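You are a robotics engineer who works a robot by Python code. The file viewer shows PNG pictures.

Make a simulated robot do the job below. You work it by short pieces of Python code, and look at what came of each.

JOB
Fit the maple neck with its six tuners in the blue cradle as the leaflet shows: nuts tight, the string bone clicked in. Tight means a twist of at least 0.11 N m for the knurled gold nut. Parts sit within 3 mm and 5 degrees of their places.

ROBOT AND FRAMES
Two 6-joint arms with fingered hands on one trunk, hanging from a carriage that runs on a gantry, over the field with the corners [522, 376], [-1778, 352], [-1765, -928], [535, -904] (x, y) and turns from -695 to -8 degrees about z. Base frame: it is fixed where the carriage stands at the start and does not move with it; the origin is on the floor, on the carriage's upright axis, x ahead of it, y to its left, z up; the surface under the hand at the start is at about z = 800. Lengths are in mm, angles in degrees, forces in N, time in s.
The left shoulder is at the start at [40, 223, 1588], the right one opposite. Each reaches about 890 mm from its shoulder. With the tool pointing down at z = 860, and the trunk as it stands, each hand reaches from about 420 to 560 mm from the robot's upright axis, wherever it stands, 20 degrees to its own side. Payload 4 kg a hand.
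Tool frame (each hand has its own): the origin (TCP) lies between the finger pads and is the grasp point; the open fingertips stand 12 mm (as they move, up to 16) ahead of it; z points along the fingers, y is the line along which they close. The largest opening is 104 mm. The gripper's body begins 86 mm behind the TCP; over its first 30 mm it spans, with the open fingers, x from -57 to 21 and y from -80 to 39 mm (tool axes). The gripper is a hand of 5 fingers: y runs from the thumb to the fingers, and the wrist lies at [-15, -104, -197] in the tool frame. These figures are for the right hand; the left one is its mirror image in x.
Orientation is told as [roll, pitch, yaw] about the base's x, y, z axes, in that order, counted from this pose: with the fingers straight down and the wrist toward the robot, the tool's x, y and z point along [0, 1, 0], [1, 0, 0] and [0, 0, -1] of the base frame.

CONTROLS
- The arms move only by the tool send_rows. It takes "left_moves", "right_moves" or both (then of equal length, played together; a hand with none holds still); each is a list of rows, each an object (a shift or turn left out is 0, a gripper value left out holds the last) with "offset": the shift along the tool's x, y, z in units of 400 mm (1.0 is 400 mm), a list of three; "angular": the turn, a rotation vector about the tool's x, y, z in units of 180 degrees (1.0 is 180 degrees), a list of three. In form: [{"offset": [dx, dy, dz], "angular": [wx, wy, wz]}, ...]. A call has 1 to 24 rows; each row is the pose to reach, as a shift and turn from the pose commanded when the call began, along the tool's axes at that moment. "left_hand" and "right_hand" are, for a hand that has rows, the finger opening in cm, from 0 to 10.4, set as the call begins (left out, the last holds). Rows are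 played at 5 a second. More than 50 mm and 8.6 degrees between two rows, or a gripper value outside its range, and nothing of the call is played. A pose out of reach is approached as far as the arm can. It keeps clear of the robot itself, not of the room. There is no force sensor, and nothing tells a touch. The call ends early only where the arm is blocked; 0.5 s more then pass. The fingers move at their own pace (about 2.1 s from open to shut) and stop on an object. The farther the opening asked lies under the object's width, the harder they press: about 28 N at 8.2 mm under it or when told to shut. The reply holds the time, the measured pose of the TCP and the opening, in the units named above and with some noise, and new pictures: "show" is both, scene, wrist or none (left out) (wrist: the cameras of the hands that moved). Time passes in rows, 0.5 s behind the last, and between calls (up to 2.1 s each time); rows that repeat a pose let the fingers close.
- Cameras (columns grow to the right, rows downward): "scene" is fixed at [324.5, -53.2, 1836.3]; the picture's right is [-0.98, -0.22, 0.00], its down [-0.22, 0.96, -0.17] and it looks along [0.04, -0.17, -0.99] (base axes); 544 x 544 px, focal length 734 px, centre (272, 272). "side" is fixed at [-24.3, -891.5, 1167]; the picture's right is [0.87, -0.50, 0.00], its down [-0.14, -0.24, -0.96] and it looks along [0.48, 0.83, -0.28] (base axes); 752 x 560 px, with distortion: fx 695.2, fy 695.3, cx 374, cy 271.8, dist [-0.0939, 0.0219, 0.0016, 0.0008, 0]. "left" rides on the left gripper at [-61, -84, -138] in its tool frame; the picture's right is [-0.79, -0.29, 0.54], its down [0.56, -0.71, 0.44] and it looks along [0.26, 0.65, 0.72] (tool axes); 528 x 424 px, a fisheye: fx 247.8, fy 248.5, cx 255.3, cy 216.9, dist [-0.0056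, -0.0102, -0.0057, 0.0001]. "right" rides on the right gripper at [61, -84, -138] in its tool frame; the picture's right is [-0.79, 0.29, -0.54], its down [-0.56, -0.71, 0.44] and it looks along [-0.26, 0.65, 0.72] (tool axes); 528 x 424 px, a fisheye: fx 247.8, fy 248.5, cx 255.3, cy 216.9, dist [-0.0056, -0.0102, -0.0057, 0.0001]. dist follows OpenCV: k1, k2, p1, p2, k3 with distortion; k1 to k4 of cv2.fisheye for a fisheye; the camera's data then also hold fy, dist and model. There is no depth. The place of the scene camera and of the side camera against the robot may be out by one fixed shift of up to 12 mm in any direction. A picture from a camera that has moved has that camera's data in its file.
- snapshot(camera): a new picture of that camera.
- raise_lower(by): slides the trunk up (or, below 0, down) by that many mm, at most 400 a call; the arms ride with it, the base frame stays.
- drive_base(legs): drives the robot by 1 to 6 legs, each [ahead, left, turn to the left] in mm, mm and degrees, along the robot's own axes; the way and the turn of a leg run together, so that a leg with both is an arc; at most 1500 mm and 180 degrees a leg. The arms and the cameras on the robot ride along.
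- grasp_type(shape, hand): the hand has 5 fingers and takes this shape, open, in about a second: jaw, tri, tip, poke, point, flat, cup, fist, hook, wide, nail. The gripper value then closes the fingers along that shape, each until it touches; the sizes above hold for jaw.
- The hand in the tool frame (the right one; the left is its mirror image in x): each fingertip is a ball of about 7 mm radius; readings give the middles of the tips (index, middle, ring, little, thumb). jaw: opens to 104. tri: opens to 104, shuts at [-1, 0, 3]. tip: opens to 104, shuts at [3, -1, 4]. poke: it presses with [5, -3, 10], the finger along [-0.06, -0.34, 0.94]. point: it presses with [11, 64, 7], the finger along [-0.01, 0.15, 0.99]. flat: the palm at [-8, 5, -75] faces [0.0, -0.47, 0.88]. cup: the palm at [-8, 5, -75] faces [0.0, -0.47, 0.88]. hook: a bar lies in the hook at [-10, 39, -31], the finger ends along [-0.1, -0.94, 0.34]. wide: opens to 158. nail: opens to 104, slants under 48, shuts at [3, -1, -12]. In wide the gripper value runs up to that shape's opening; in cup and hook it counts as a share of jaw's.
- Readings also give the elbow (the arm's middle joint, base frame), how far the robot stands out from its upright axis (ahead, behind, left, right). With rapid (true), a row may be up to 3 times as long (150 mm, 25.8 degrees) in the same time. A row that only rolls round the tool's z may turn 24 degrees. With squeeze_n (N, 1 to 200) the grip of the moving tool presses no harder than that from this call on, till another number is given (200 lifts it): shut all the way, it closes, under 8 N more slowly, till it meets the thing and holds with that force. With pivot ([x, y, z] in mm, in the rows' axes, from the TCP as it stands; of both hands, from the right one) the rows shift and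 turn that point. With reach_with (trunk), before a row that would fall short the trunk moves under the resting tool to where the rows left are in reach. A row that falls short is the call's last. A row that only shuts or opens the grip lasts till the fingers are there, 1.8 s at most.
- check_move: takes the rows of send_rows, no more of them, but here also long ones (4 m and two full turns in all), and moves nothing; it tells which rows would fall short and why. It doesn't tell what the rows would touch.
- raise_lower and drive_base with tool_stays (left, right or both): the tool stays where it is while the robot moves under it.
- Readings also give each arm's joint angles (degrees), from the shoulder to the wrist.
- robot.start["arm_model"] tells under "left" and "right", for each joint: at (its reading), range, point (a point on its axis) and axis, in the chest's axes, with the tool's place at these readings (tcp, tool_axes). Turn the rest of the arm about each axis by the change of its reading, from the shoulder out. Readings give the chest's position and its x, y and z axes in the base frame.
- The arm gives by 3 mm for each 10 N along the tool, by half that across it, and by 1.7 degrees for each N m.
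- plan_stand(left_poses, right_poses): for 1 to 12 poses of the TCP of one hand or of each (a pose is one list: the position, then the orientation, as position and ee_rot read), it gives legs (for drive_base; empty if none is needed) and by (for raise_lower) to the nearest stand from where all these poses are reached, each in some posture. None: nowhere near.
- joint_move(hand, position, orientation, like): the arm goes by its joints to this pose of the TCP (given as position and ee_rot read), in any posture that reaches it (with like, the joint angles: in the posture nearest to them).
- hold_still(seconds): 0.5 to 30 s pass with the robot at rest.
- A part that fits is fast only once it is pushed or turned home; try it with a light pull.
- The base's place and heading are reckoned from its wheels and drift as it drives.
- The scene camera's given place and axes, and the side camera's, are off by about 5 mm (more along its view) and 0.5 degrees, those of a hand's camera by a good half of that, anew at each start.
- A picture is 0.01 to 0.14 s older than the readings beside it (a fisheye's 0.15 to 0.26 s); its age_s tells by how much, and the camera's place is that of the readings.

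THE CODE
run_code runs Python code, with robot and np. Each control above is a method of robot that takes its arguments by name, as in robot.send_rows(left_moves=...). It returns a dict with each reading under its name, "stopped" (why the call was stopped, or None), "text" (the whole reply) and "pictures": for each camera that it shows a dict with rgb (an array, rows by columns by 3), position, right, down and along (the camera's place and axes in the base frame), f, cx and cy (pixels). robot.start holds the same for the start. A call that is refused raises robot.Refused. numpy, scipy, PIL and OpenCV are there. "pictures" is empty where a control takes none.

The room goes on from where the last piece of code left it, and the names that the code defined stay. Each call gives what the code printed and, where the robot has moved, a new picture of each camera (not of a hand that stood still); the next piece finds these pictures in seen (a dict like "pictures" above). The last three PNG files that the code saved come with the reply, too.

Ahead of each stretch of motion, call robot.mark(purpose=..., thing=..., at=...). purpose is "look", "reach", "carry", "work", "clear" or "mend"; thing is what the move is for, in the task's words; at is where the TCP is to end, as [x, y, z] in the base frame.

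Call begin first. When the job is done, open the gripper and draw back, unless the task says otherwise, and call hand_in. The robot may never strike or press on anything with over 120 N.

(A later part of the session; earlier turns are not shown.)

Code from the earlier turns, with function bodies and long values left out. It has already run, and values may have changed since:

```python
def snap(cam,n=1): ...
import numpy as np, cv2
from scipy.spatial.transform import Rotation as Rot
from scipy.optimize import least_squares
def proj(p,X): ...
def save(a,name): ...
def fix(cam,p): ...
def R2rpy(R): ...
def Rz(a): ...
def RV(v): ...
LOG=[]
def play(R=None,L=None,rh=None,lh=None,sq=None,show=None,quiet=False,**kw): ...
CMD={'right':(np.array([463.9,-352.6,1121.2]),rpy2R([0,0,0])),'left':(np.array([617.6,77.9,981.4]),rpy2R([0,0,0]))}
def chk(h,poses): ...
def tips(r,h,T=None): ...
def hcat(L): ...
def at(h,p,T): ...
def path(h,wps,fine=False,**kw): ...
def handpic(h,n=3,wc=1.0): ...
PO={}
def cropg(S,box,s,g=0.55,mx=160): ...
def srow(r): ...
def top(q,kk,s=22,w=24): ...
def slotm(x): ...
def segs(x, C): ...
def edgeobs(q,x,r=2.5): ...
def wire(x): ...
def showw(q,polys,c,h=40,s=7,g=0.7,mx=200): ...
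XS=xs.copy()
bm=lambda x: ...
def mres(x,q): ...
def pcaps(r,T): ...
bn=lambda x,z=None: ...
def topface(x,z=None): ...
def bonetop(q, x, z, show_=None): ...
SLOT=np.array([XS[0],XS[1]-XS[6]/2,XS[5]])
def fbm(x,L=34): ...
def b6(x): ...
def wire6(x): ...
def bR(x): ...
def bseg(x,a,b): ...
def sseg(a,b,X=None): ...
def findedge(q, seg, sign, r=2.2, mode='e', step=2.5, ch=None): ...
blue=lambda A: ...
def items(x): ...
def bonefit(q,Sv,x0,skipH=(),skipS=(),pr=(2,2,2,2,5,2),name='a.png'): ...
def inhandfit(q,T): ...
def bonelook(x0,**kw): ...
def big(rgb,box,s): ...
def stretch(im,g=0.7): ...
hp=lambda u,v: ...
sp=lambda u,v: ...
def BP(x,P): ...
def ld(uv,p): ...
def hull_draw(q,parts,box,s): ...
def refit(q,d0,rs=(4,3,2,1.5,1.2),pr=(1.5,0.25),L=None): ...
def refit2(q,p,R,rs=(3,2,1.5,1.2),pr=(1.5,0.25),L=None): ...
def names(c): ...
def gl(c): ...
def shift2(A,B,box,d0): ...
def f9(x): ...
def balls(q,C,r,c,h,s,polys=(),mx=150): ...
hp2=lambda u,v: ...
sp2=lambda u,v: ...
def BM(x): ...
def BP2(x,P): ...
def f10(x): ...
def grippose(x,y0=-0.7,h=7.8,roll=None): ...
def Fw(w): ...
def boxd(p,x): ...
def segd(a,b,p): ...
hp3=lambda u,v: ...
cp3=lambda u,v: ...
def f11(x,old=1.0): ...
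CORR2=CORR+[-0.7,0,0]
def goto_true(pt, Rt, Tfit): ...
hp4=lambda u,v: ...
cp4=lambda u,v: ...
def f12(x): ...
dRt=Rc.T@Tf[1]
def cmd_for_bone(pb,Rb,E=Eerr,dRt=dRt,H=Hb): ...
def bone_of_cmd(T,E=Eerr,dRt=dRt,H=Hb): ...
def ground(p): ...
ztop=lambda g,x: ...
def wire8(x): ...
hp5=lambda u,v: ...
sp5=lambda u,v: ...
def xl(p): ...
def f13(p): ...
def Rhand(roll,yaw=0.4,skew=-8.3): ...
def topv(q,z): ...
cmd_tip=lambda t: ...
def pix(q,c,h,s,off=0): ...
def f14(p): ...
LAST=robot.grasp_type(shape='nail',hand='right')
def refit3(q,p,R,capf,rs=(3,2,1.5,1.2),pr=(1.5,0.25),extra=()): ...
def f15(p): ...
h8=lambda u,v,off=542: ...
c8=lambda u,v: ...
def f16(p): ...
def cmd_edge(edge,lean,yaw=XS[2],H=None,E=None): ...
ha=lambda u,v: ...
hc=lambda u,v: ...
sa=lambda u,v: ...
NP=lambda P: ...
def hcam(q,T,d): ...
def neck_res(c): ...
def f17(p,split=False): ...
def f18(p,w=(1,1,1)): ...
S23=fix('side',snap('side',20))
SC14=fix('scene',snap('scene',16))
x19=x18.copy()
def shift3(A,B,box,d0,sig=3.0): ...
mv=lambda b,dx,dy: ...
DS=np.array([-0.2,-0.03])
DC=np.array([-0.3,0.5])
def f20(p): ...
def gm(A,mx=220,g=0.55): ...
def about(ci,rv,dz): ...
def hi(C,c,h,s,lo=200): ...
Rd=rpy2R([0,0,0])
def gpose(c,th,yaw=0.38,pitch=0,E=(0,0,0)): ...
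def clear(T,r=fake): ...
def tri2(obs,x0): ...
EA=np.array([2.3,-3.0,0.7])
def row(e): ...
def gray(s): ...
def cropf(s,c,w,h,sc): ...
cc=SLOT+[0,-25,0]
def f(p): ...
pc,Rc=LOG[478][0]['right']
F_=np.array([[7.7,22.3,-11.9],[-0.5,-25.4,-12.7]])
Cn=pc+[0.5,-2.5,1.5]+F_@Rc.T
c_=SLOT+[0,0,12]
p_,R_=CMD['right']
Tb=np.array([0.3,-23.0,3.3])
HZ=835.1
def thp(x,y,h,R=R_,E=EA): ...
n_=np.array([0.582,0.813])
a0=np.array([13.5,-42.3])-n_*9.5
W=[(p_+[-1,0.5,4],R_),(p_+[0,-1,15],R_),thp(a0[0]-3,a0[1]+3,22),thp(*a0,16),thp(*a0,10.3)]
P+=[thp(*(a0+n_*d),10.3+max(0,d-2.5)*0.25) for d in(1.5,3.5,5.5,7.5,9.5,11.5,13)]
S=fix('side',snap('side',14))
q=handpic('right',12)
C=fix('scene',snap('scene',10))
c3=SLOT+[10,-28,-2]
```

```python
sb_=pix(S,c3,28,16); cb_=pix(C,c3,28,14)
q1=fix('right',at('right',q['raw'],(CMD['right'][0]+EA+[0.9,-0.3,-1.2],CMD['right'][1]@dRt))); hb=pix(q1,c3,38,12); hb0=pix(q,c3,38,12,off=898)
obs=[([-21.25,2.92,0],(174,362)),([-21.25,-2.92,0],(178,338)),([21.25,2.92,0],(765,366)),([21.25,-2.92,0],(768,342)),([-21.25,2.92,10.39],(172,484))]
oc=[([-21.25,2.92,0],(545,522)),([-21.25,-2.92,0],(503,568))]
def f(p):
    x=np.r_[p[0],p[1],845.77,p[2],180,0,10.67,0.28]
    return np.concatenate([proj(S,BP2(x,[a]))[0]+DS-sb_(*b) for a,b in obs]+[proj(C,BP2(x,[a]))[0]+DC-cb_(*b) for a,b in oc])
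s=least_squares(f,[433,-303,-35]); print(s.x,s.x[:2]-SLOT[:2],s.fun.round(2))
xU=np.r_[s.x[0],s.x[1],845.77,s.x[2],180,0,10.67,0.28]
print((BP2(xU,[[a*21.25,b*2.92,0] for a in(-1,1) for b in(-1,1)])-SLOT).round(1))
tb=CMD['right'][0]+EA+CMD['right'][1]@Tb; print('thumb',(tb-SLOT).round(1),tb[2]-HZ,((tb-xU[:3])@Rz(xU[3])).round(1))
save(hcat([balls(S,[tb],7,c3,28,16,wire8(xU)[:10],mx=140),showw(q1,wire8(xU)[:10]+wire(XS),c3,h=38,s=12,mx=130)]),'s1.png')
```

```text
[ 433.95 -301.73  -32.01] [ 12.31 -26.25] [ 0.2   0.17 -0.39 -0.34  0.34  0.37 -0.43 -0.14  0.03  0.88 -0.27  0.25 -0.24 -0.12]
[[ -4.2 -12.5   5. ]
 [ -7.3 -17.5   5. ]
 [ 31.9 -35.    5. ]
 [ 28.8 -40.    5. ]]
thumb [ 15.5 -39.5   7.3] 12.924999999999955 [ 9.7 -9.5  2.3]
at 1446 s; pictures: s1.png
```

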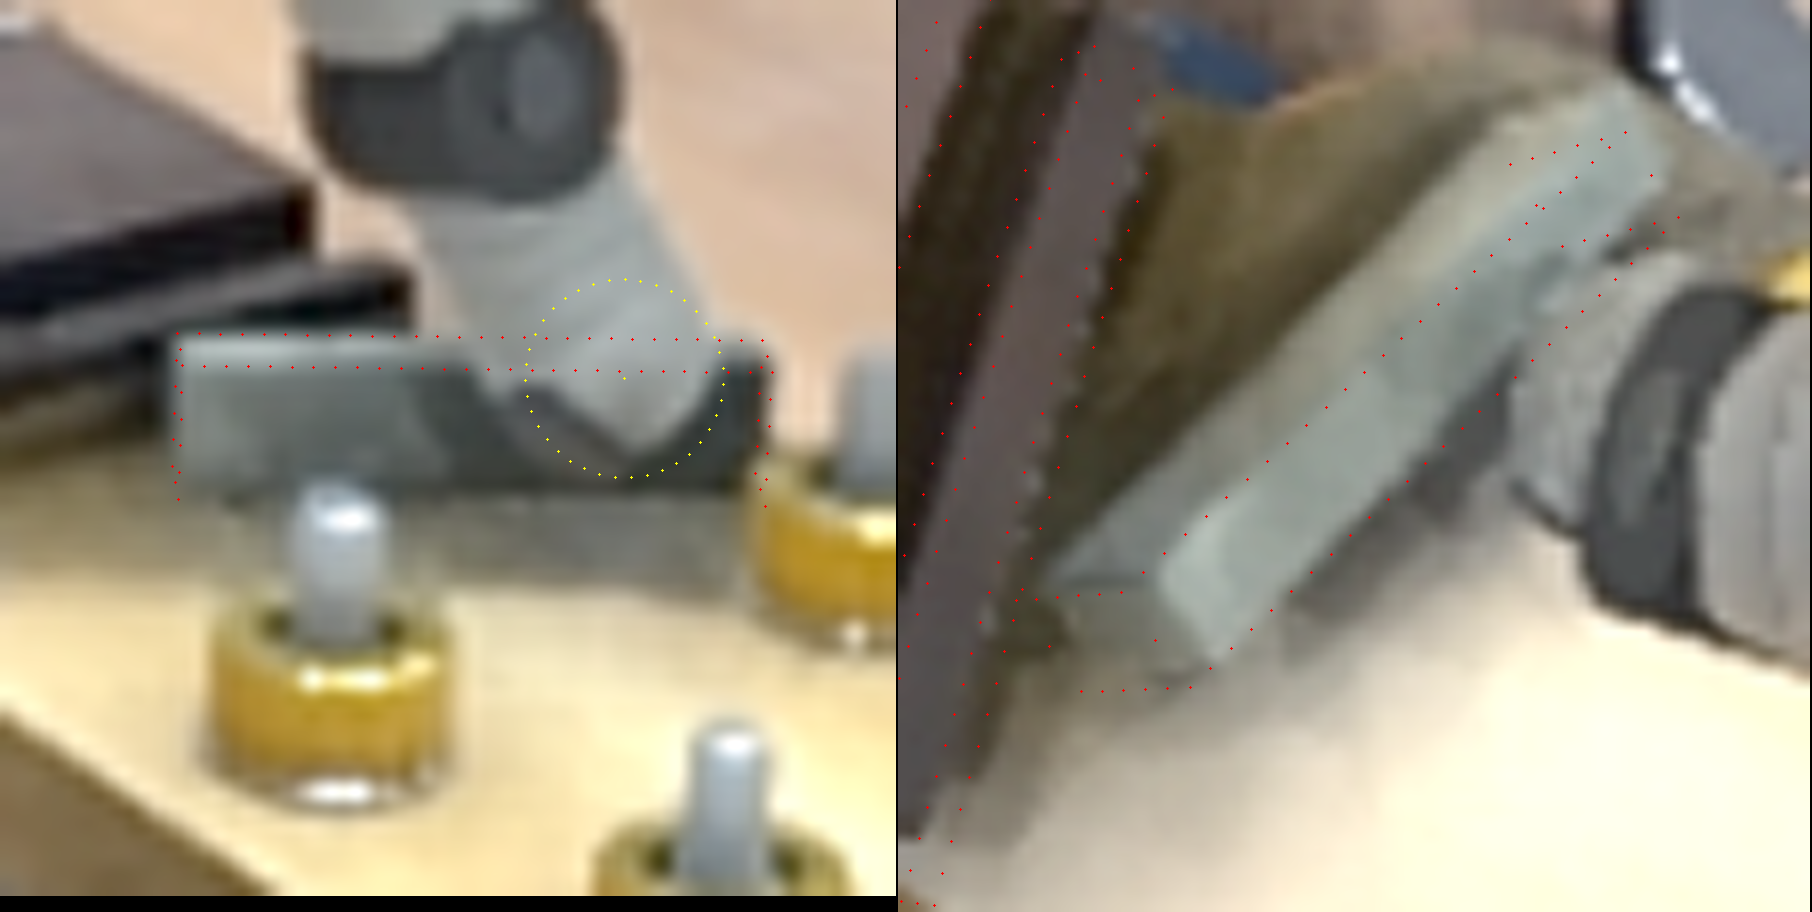

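```python
p_,R_=CMD['right']; hp=16.4
W=[thp(14.5,-40.5,16),thp(12,-35,21),thp(6.3,-21.6,21),thp(6.05,-21.2,hp)]
P=path('right',W,v=5,blend=3)
P+=[thp(x,y,hp) for x,y in((6.05,-21.8),(6.05,-24),(6.05,-27),(6.05,-30),(5.6,-33),(4.2,-36),(2.6,-39),(1.2,-42),(0.2,-44.3),(0,-45))]
print(len(P),chk('right',P))
robot.mark(purpose='mend',thing='string bone',at=[float(v) for v in P[-1][0]])
play(R=P,quiet=True); print(LAST['stopped'],LAST['right_position']-CMD['right'][0],LAST['right_gripper_width'],LAST['right_fingertips'][4])
S=fix('side',snap('side',6)); q=handpic('right',4); c3=SLOT+[5,-38,0]
save(hcat([showw(S,[],c3,h=40,s=11,mx=170),showw(q,[],c3,h=55,s=8,mx=170)]),'s1.png')
```

```text
17 every row is in reach
None [ 2.42 -2.11  1.85] 29.3 [0.4, -24.1, 3.7]
at 1450 s; pictures: scene, right, side, s1.png
```

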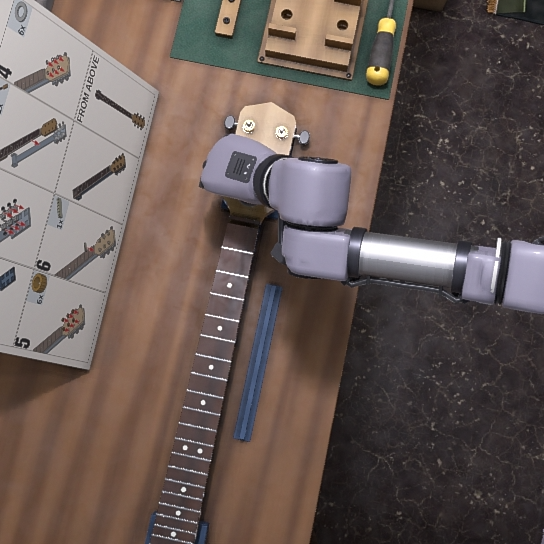

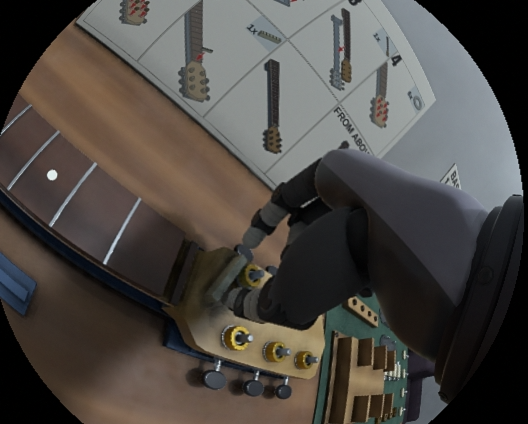

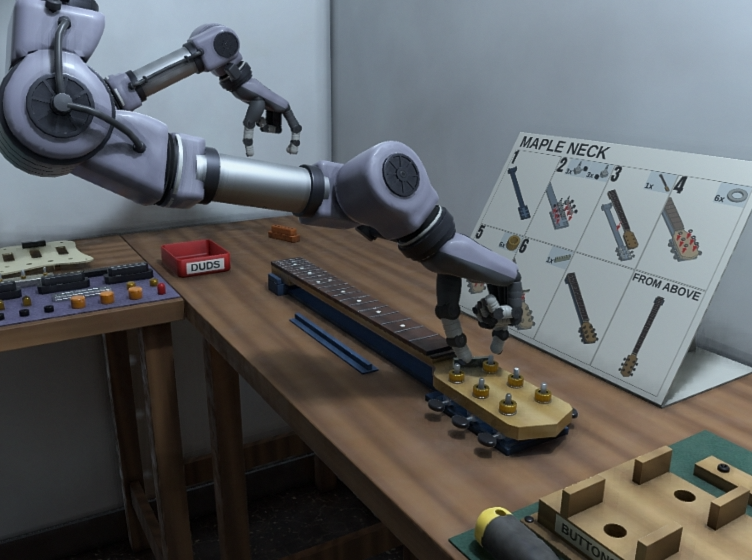

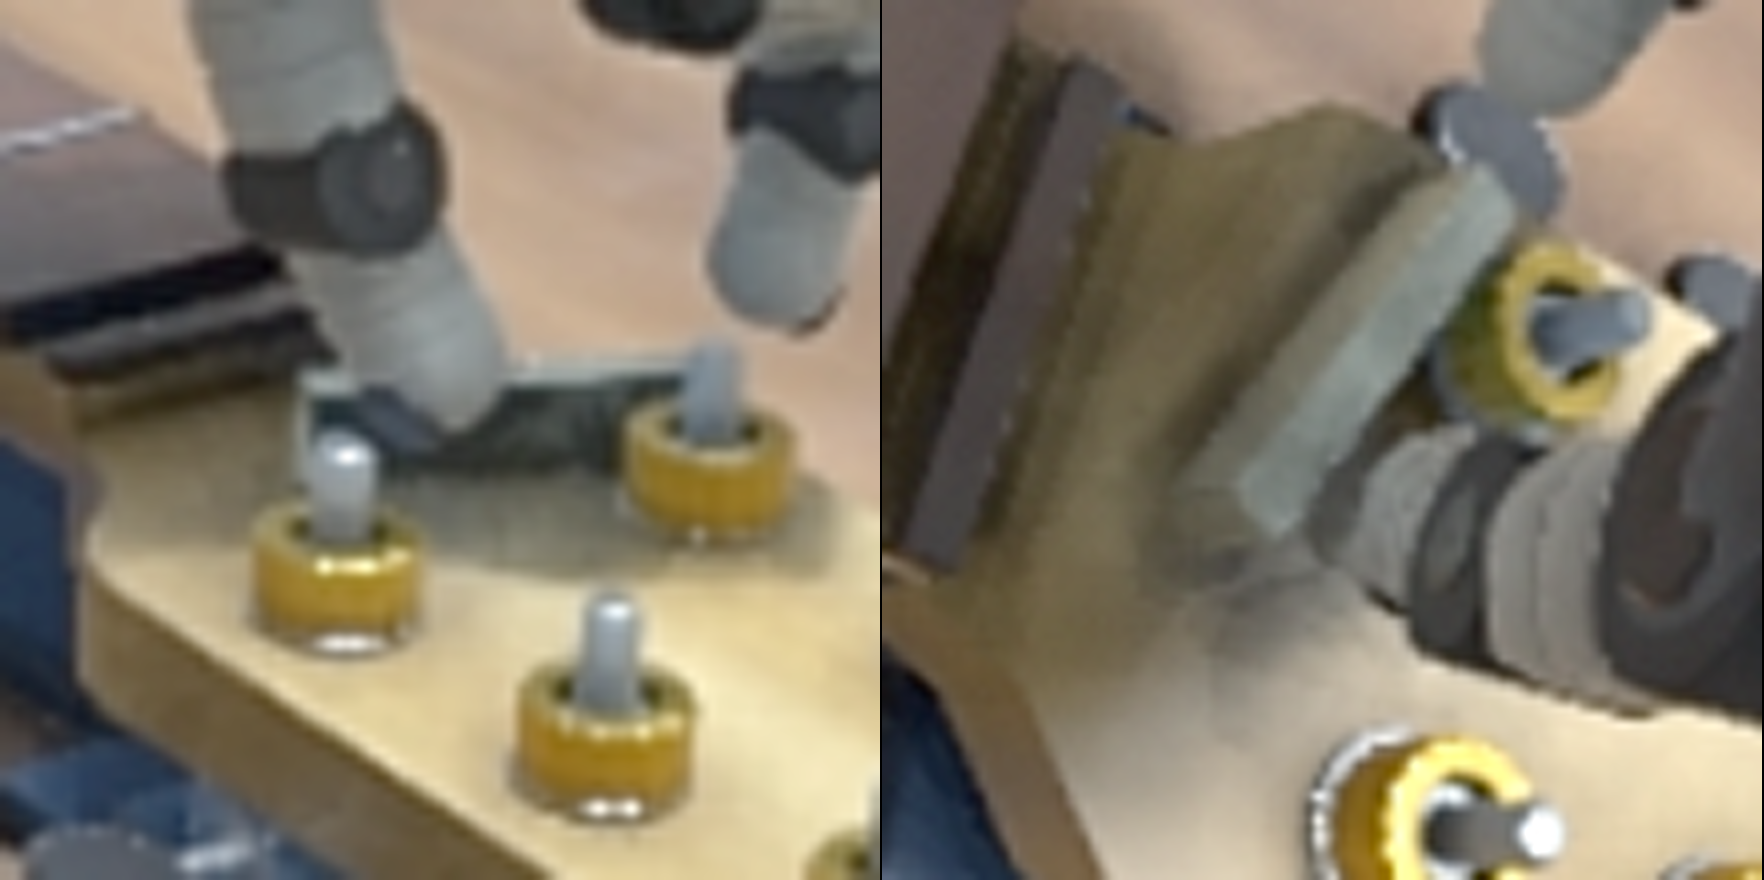

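```python
S=fix('side',snap('side',12)); q=handpic('right',8)
sb_=pix(S,c3,40,11)
obs=[([-21.25,2.92,0],(312,397)),([-21.25,-2.92,0],(300,377)),([10,2.92,0],None),([-21.25,2.92,10.39],(310,490))]
q1=fix('right',at('right',q['raw'],(CMD['right'][0]+EA+[0.9,-0.3,-1.2],CMD['right'][1]@dRt)))
q2=refit2(q,CMD['right'][0]+EA+[0.9,-0.3,-1.2],CMD['right'][1]@dRt)
hb=pix(q,c3,55,8,off=882)
oh=[([-21.25,2.92,0],(1278,540)),([-21.25,-2.92,0],(1235,495)),([21.25,2.92,0],(1517,203)),([21.25,-2.92,0],(1482,165))]
for qq in(q1,q2):
    def f(p):
        x=np.r_[p[0],p[1],845.77,p[2],180,0,10.67,0.28]
        return np.concatenate([proj(S,BP2(x,[a]))[0]+DS-sb_(*b) for a,b in obs if b]+[proj(qq,BP2(x,[a]))[0]+p[3:5]-hb(*b) for a,b in oh]+[p[3:5]/2])
    s=least_squares(f,[433,-315,-22,0,0]); print(s.x.round(1),(s.x[:2]-SLOT[:2]).round(1),s.fun.round(1))
xU=np.r_[s.x[0],s.x[1],845.77,s.x[2],180,0,10.67,0.28]
print((BP2(xU,[[a*21.25,b*2.92,0] for a in(-1,1) for b in(-1,1)])-SLOT).round(1))
tb=CMD['right'][0]+EA+CMD['right'][1]@Tb; print('thumb',(tb-SLOT).round(1),tb[2]-HZ,((tb-xU[:3])@Rz(xU[3])).round(1))
save(hcat([balls(S,[tb],7,c3,40,11,wire8(xU)[:10],mx=170),showw(q2,wire8(xU)[:10]+wire(XS),c3,h=55,s=8,mx=170)]),'s1.png')
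```

```text
camfit [-1.03  1.29  3.21  0.48  0.46 -0.28] [0.11 0.17 0.36 0.14 0.17 0.07] 0.73 tcp-cmd [ 2.17 -2.01  2.71]
[ 435.6 -312.5  -22.     1.4   -1.2] [ 14.  -37.1] [ 0.4 -0.   0.2 -0.2  0.3 -0.  -0.1  0.8 -0.7 -0.1  0.4  0.4 -0.  -0.8  0.7 -0.6]
[ 435.6 -312.6  -21.8    2.3   -1.6] [ 13.9 -37.1] [ 0.5  0.   0.3 -0.2  0.3  0.   0.1  0.5 -0.5 -0.2  0.1  0.6 -0.3 -0.5  1.2 -0.8]
[[ -4.7 -26.5   5. ]
 [ -6.9 -31.9   5. ]
 [ 34.7 -42.3   5. ]
 [ 32.6 -47.7   5. ]]
thumb [  0.  -45.   10.8] 16.399999999999977 [-10.  -12.5   5.7]
at 1450 s; pictures: s1.png
```

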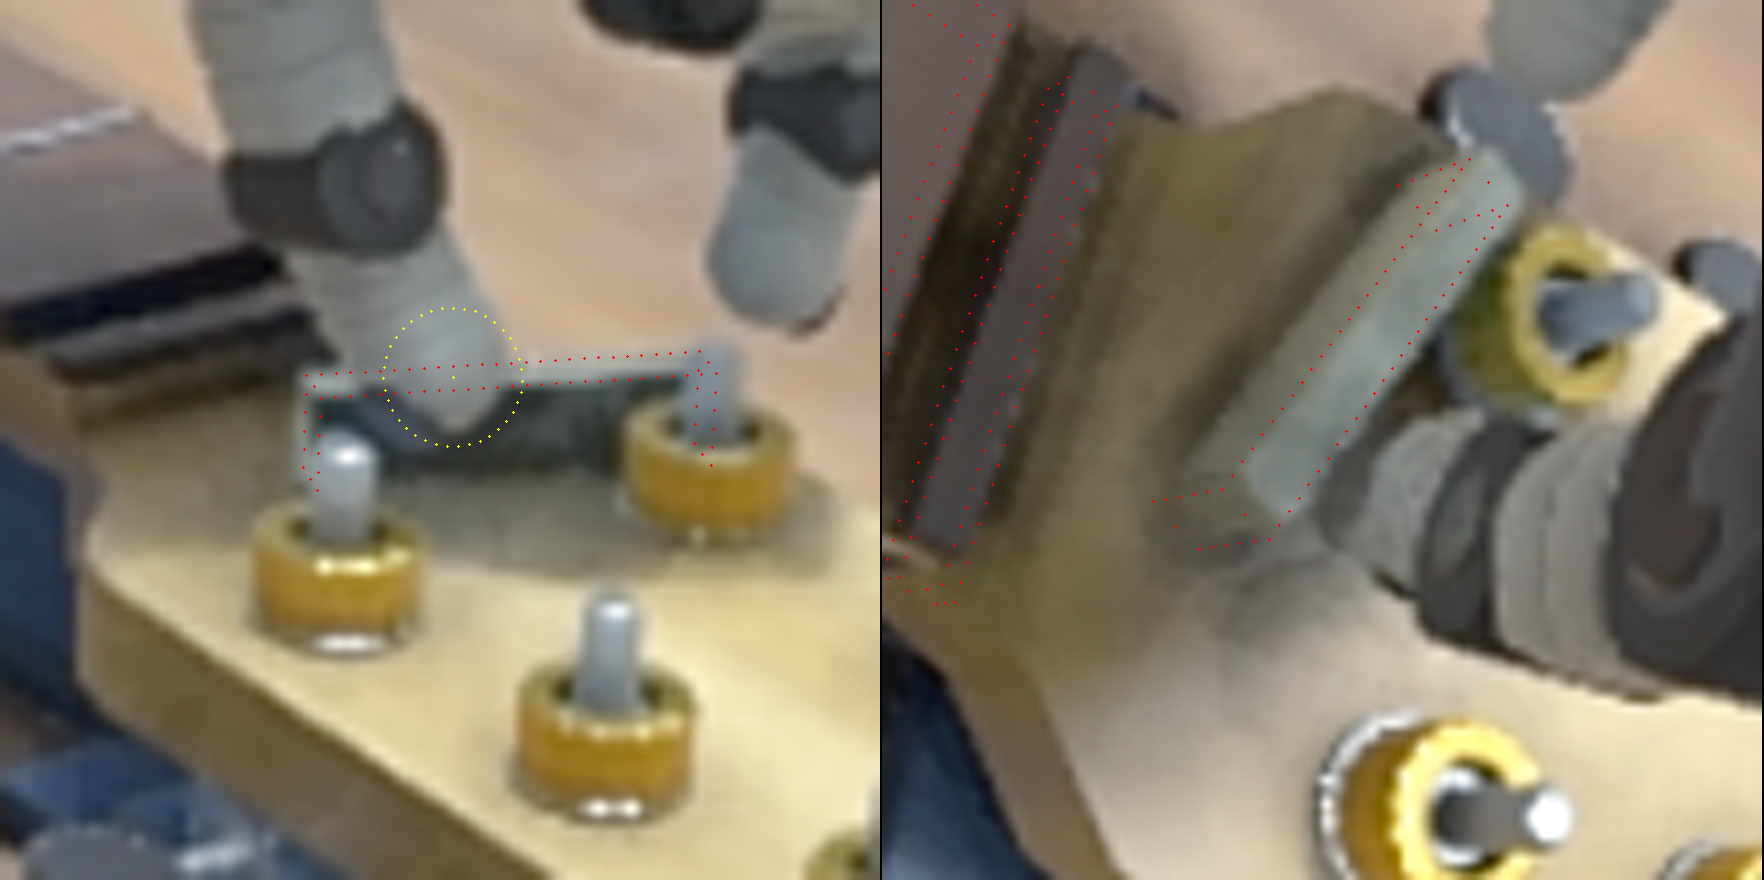

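```python
p_,R_=CMD['right']; EB=np.array([1.8,-2.6,1.6]); a_=np.array([np.cos(np.radians(-22)),np.sin(np.radians(-22)),0]); n3=np.array([-a_[1],a_[0],0])
piv=np.r_[xU[:2],HZ]-5*a_+2.92*n3
def arc(ph,press=1.5):
    c_=piv+RV(-ph*a_)@(-0.3*n3+[0,0,17.67-press]); Rn=RV(-ph*0.7*a_)@R_
    return (c_-Rn@Tb-EB,Rn)
W=[(p_+[0,0,3],R_),(arc(0)[0]+[0,0,4.5],R_),arc(0)]
P=path('right',W,v=4.5,blend=2)+[arc(ph) for ph in(2,7,14,21,28,35,41,46)]
print(len(P),chk('right',P),R2rpy(P[-1][1]))
robot.mark(purpose='mend',thing='string bone',at=[float(v) for v in P[-1][0]])
play(R=P,quiet=True); print(LAST['stopped'],LAST['right_position']-CMD['right'][0],LAST['right_gripper_width'],LAST['right_fingertips'][4])
S=fix('side',snap('side',6)); q=handpic('right',4); c3=SLOT+[12,-30,0]
save(hcat([showw(S,[],c3,h=40,s=11,mx=200),showw(q,[],c3,h=55,s=8,mx=170)]),'s1.png')
```

```text
14 every row is in reach [-42.89   6.17  -7.  ]
None [ 1.19 -2.85  1.22] 29.6 [-0.5, -22.6, 2.7]
at 1453 s; pictures: scene, right, side, s1.png
```

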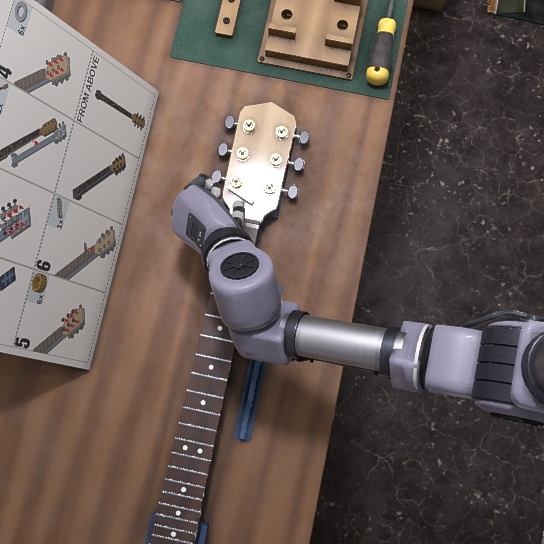

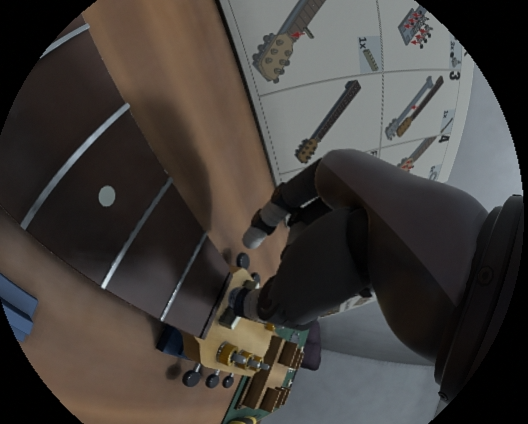

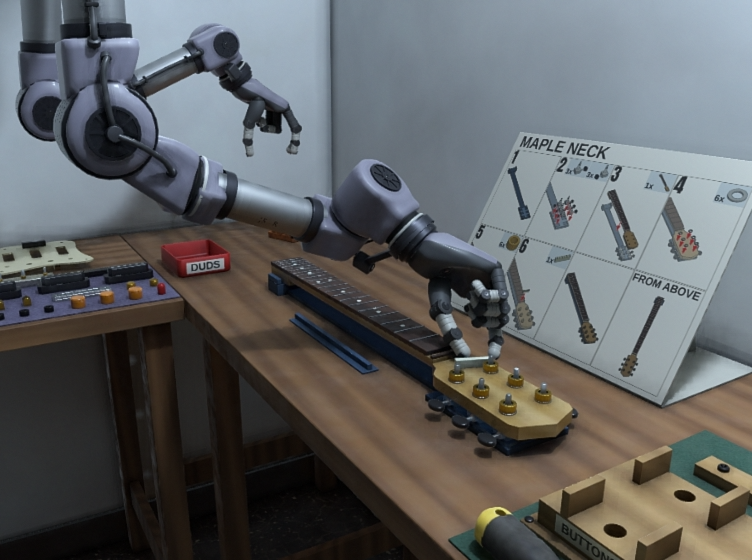

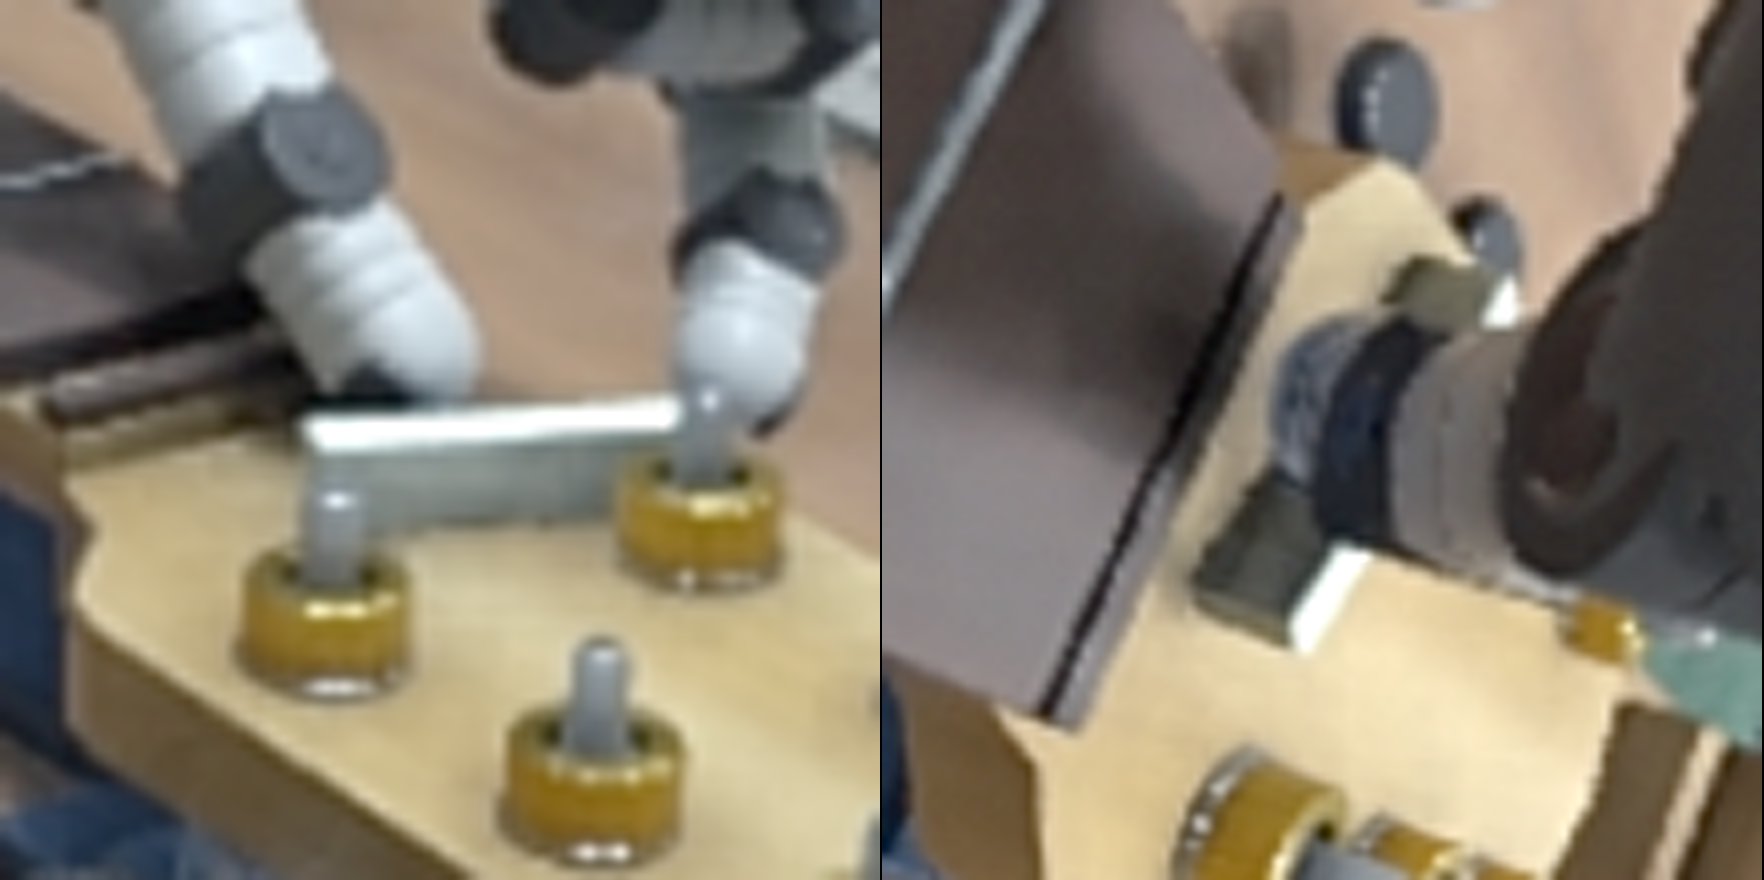

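```python
Ni=np.array([7.7,22.3,-11.9]); Nt=np.array([0.3,-25.4,-12.8]); dn=(Ni-Nt)/np.linalg.norm(Ni-Nt); GN=(Ni+Nt)/2+1.2*dn
v=Rd@dn; ax=np.cross(v,[1,0,0.]); RvN=Rot.from_rotvec(ax/np.linalg.norm(ax)*np.arccos(v[0])).as_matrix()@Rd
def npose(c,th,yaw=0.38,pitch=0,E=(0,0,0)):
    R=Rz(yaw)@RV([0,pitch,0])@RV([th,0,0])@RvN; return (np.array(c,float)-R@GN-np.array(E,float),R)
EN=np.array([2.0,-2.4,1.2])
S=fix('side',snap('side',12)); C=fix('scene',snap('scene',10)); sb_=pix(S,c3,40,11)
def f(p):
    x=np.r_[p[0],p[1],845.77,p[2],180,0,10.67,0.28]; e=proj(S,BP2(x,[[-21,2.92,0],[21,2.92,0]]))+DS; e2=proj(S,BP2(x,[[-21,-2.92,0],[21,-2.92,0]]))+DS
    return np.r_[proj(S,BP2(x,[[-21.25,2.92,0]]))[0]+DS-sb_(316,448),proj(S,BP2(x,[[-21.25,-2.92,0]]))[0]+DS-sb_(305,422),ld(e,sb_(660,424)),ld(e2,sb_(660,399))]
s=least_squares(f,[435,-313,-22]); print(s.x,s.x[:2]-SLOT[:2],s.fun.round(2))
xU=np.r_[s.x[0],s.x[1],845.77,s.x[2],180,0,10.67,0.28]
cB=np.r_[xU[:2],HZ+11.7]
Tup=npose(cB+[0,3,35],-4,yaw=xU[3],E=EN); Tpre=npose(cB+[0,0,10],0,yaw=xU[3],E=EN); print(Tup[0],Tpre[0])
p_,R_=CMD['right']
P=path('right',[(p_+[0,1.5,10],R_),Tup],v=8,w=7.5); print(len(P),chk('right',P))
robot.mark(purpose='mend',thing='string bone',at=[float(v) for v in Tpre[0]])
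play(R=P,rh=52,sq=200,quiet=True)
r=robot.grasp_type(shape='nail',hand='right'); print(r['right_position'],r['right_gripper_width'],r['stopped'])
P=path('right',[Tpre],v=4,fine=True); print(len(P))
play(R=P,rh=49,quiet=True)
print(LAST['right_position']-CMD['right'][0],LAST['right_ee_rot'],LAST['right_gripper_width'],LAST['right_fingertips'],LAST['stopped'])
S=fix('side',snap('side',12)); q=handpic('right',8); C=fix('scene',snap('scene',8)); c3=cB+[0,0,2]
save(hcat([showw(S,[],c3,h=44,s=10,mx=170),showw(q,[],c3,h=62,s=7,mx=170)]),'s1.png')
```

```text
[ 435.96 -313.96  -21.29] [ 14.32 -38.48] [ 0.17 -0.19 -0.18  0.12  0.04 -0.11]
[ 432.08 -313.26  868.6 ] [ 432.39 -315.47  843.28]
9 every row is in reach
[433.6, -315.0, 870.7] 96.0 None
9
[ 1.21 -1.83  1.72] [-0.4, -1.1, -30.2] 49.3 [[9.4, 29.9, -10.8], [-10.5, -3.9, -46.7], [-25.2, -6.6, -54.7], [-41.4, -9.2, -61.9], [0.9, -31.7, -11.9]] None
at 1458 s; pictures: scene, right, side, s1.png
```

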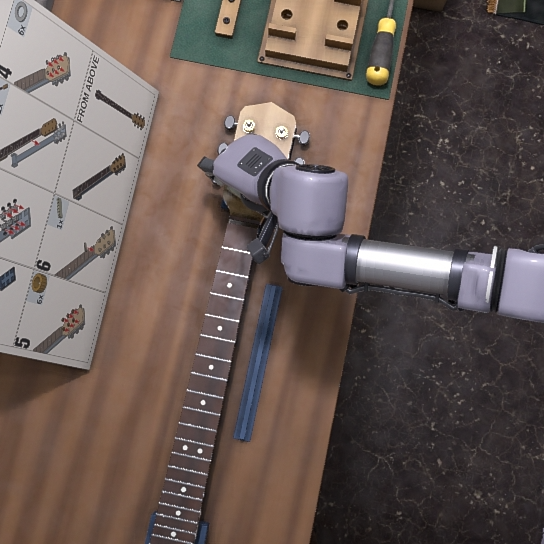

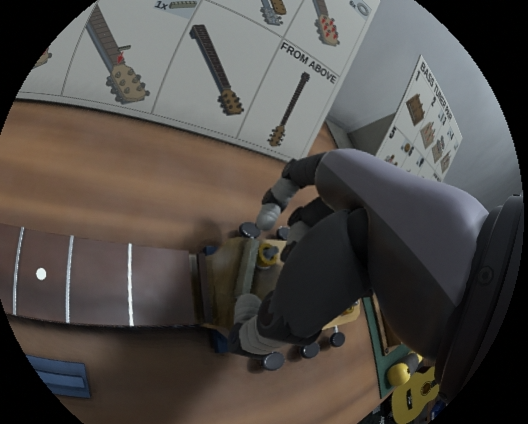

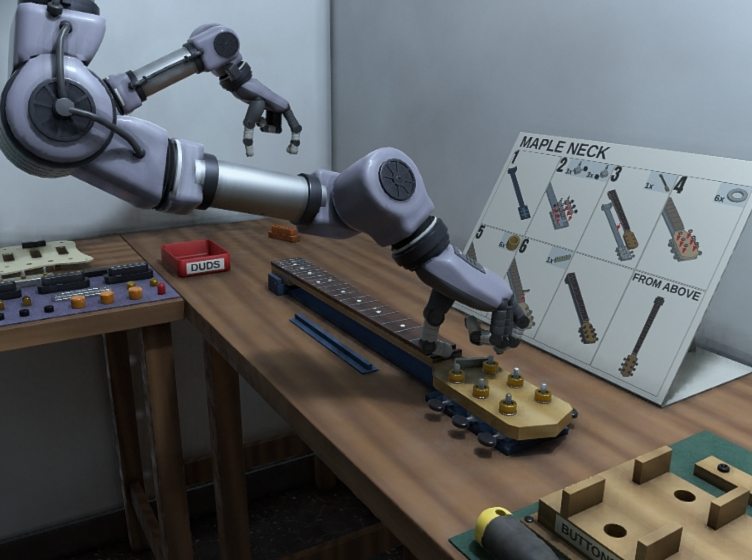

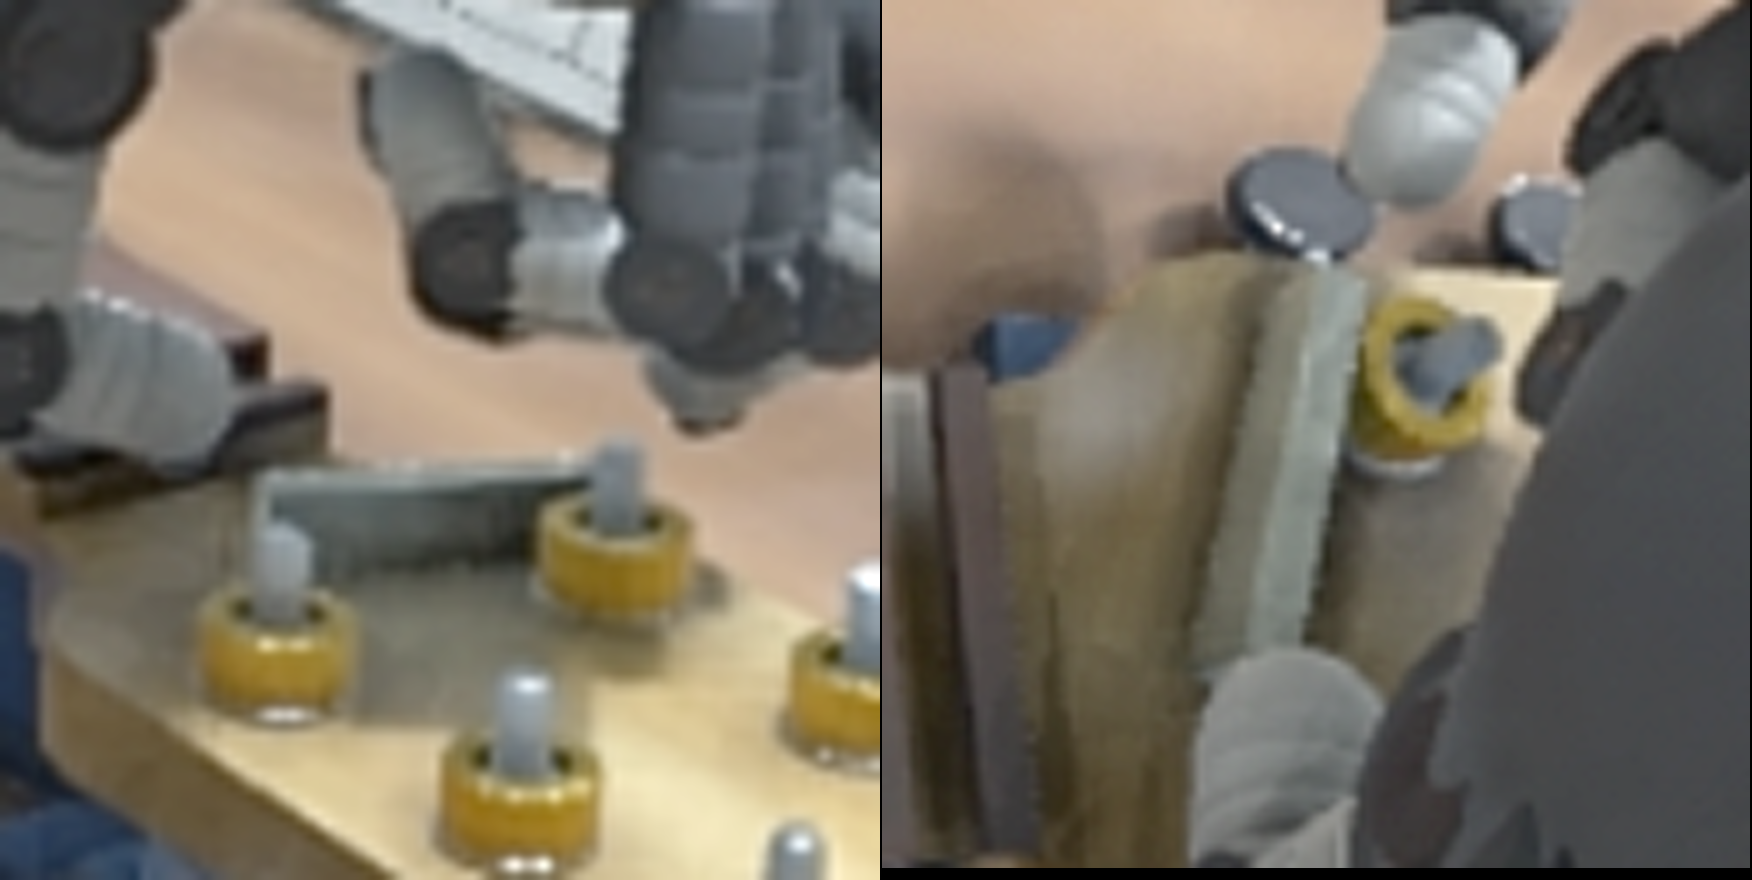

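```python
Tt=(CMD['right'][0]+EN,CMD['right'][1]); tp=tips(LAST,'right',Tt)[[0,4]]
print('tips in bone axes',((tp-xU[:3])@Rz(xU[3])).round(1))
Th=(Tt[0]-Tt[1]@CORR2,Tt[1]@dRt)
q1=fix('right',at('right',q['raw'],Th)); tph=tips(LAST,'right',Th)[[0,4]]+Th[1]@CORR2
th_=np.linspace(0,2*np.pi,9); nut=[np.array([[PO['F3'][0]+8.4*np.cos(a),PO['F3'][1]+8.4*np.sin(a),845] for a in th_[i:i+2]]) for i in range(8)]
save(hcat([balls(S,tp,7,c3,44,10,wire8(xU)[:10]+nut,mx=170),balls(q1,tph,7,c3,62,7,wire8(xU)[:10]+wire(XS)+nut,mx=170)]),'s1.png')
print(np.degrees(Rot.from_matrix(dRt).as_rotvec()))
```

```text
tips in bone axes [[ 30.7   0.5  10.1]
 [-31.5   1.6  10. ]]
[0.3  0.93 1.38]
at 1458 s; pictures: s1.png
```

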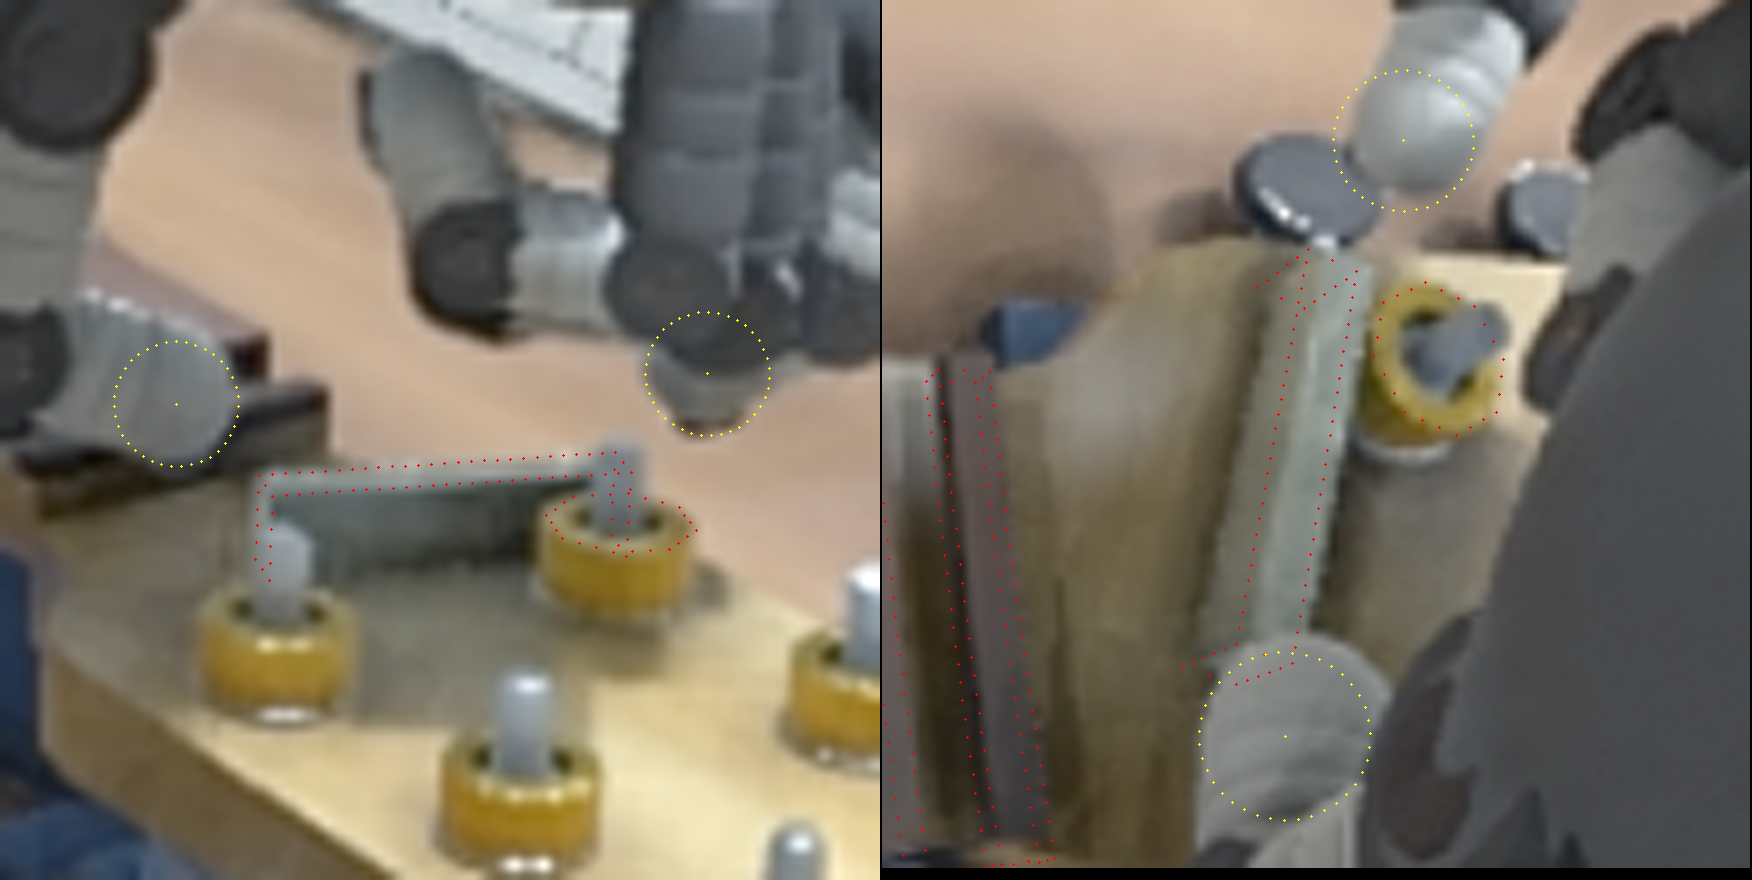

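```python
a_=np.array([np.cos(np.radians(xU[3])),np.sin(np.radians(xU[3])),0]); n3=np.array([-a_[1],a_[0],0])
cB=np.r_[xU[:2],HZ+11.7]-1.2*n3; TB=npose(cB,0,yaw=xU[3],E=EN); p_,R_=CMD['right']
robot.mark(purpose='mend',thing='string bone',at=[float(v) for v in TB[0]])
P=[(p_+(TB[0]-p_)*np.array([min(1,2*f),min(1,2*f),f]),TB[1]) for f in(0.2,0.5,0.8,0.97,1.0)]
play(R=P,quiet=True); print(LAST['right_position']-TB[0],LAST['right_gripper_width'])
q0_=handpic('right',1); S0_=fix('side',snap('side',1))
play(R=[TB]*3,rh=31,sq=4,quiet=True); print(LAST['right_position']-TB[0],LAST['right_gripper_width'],LAST['right_fingertips'][0],LAST['right_fingertips'][4])
cL=np.r_[SLOT[0],SLOT[1]-30,HZ+13]; TL=npose(cL,-58,E=[1.2,-2.5,1.4])
robot.mark(purpose='carry',thing='string bone',at=[float(v) for v in TL[0]])
play(R=[(TB[0]+d,TB[1]) for d in([0,0.3,2],[0.3,1,5],[0.3,1.5,8])],quiet=True); w=LAST['right_gripper_width']; print(w,LAST['right_fingertips'][0],LAST['right_fingertips'][4])
S=fix('side',snap('side',2)); q=handpic('right',2)
save(hcat([showw(S0_,[],c3,h=44,s=7,mx=170),showw(S,[],c3,h=44,s=7,mx=170)]),'s1.png')
save(hcat([cropg(qq['raw'],(215,195,305,335),6,0.7,130) for qq in(q0_,q)]),'s2.png')
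```

```text
[ 0.85 -3.32  1.52] 49.3
[ 1.35 -2.02  0.82] 37.7 [7.9, 25.6, -12.9] [1.2, -26.6, -13.4]
37.0 [7.9, 25.6, -12.9] [-0.5, -27.4, -12.0]
at 1462 s; pictures: scene, right, side, s1.png, s2.png
```

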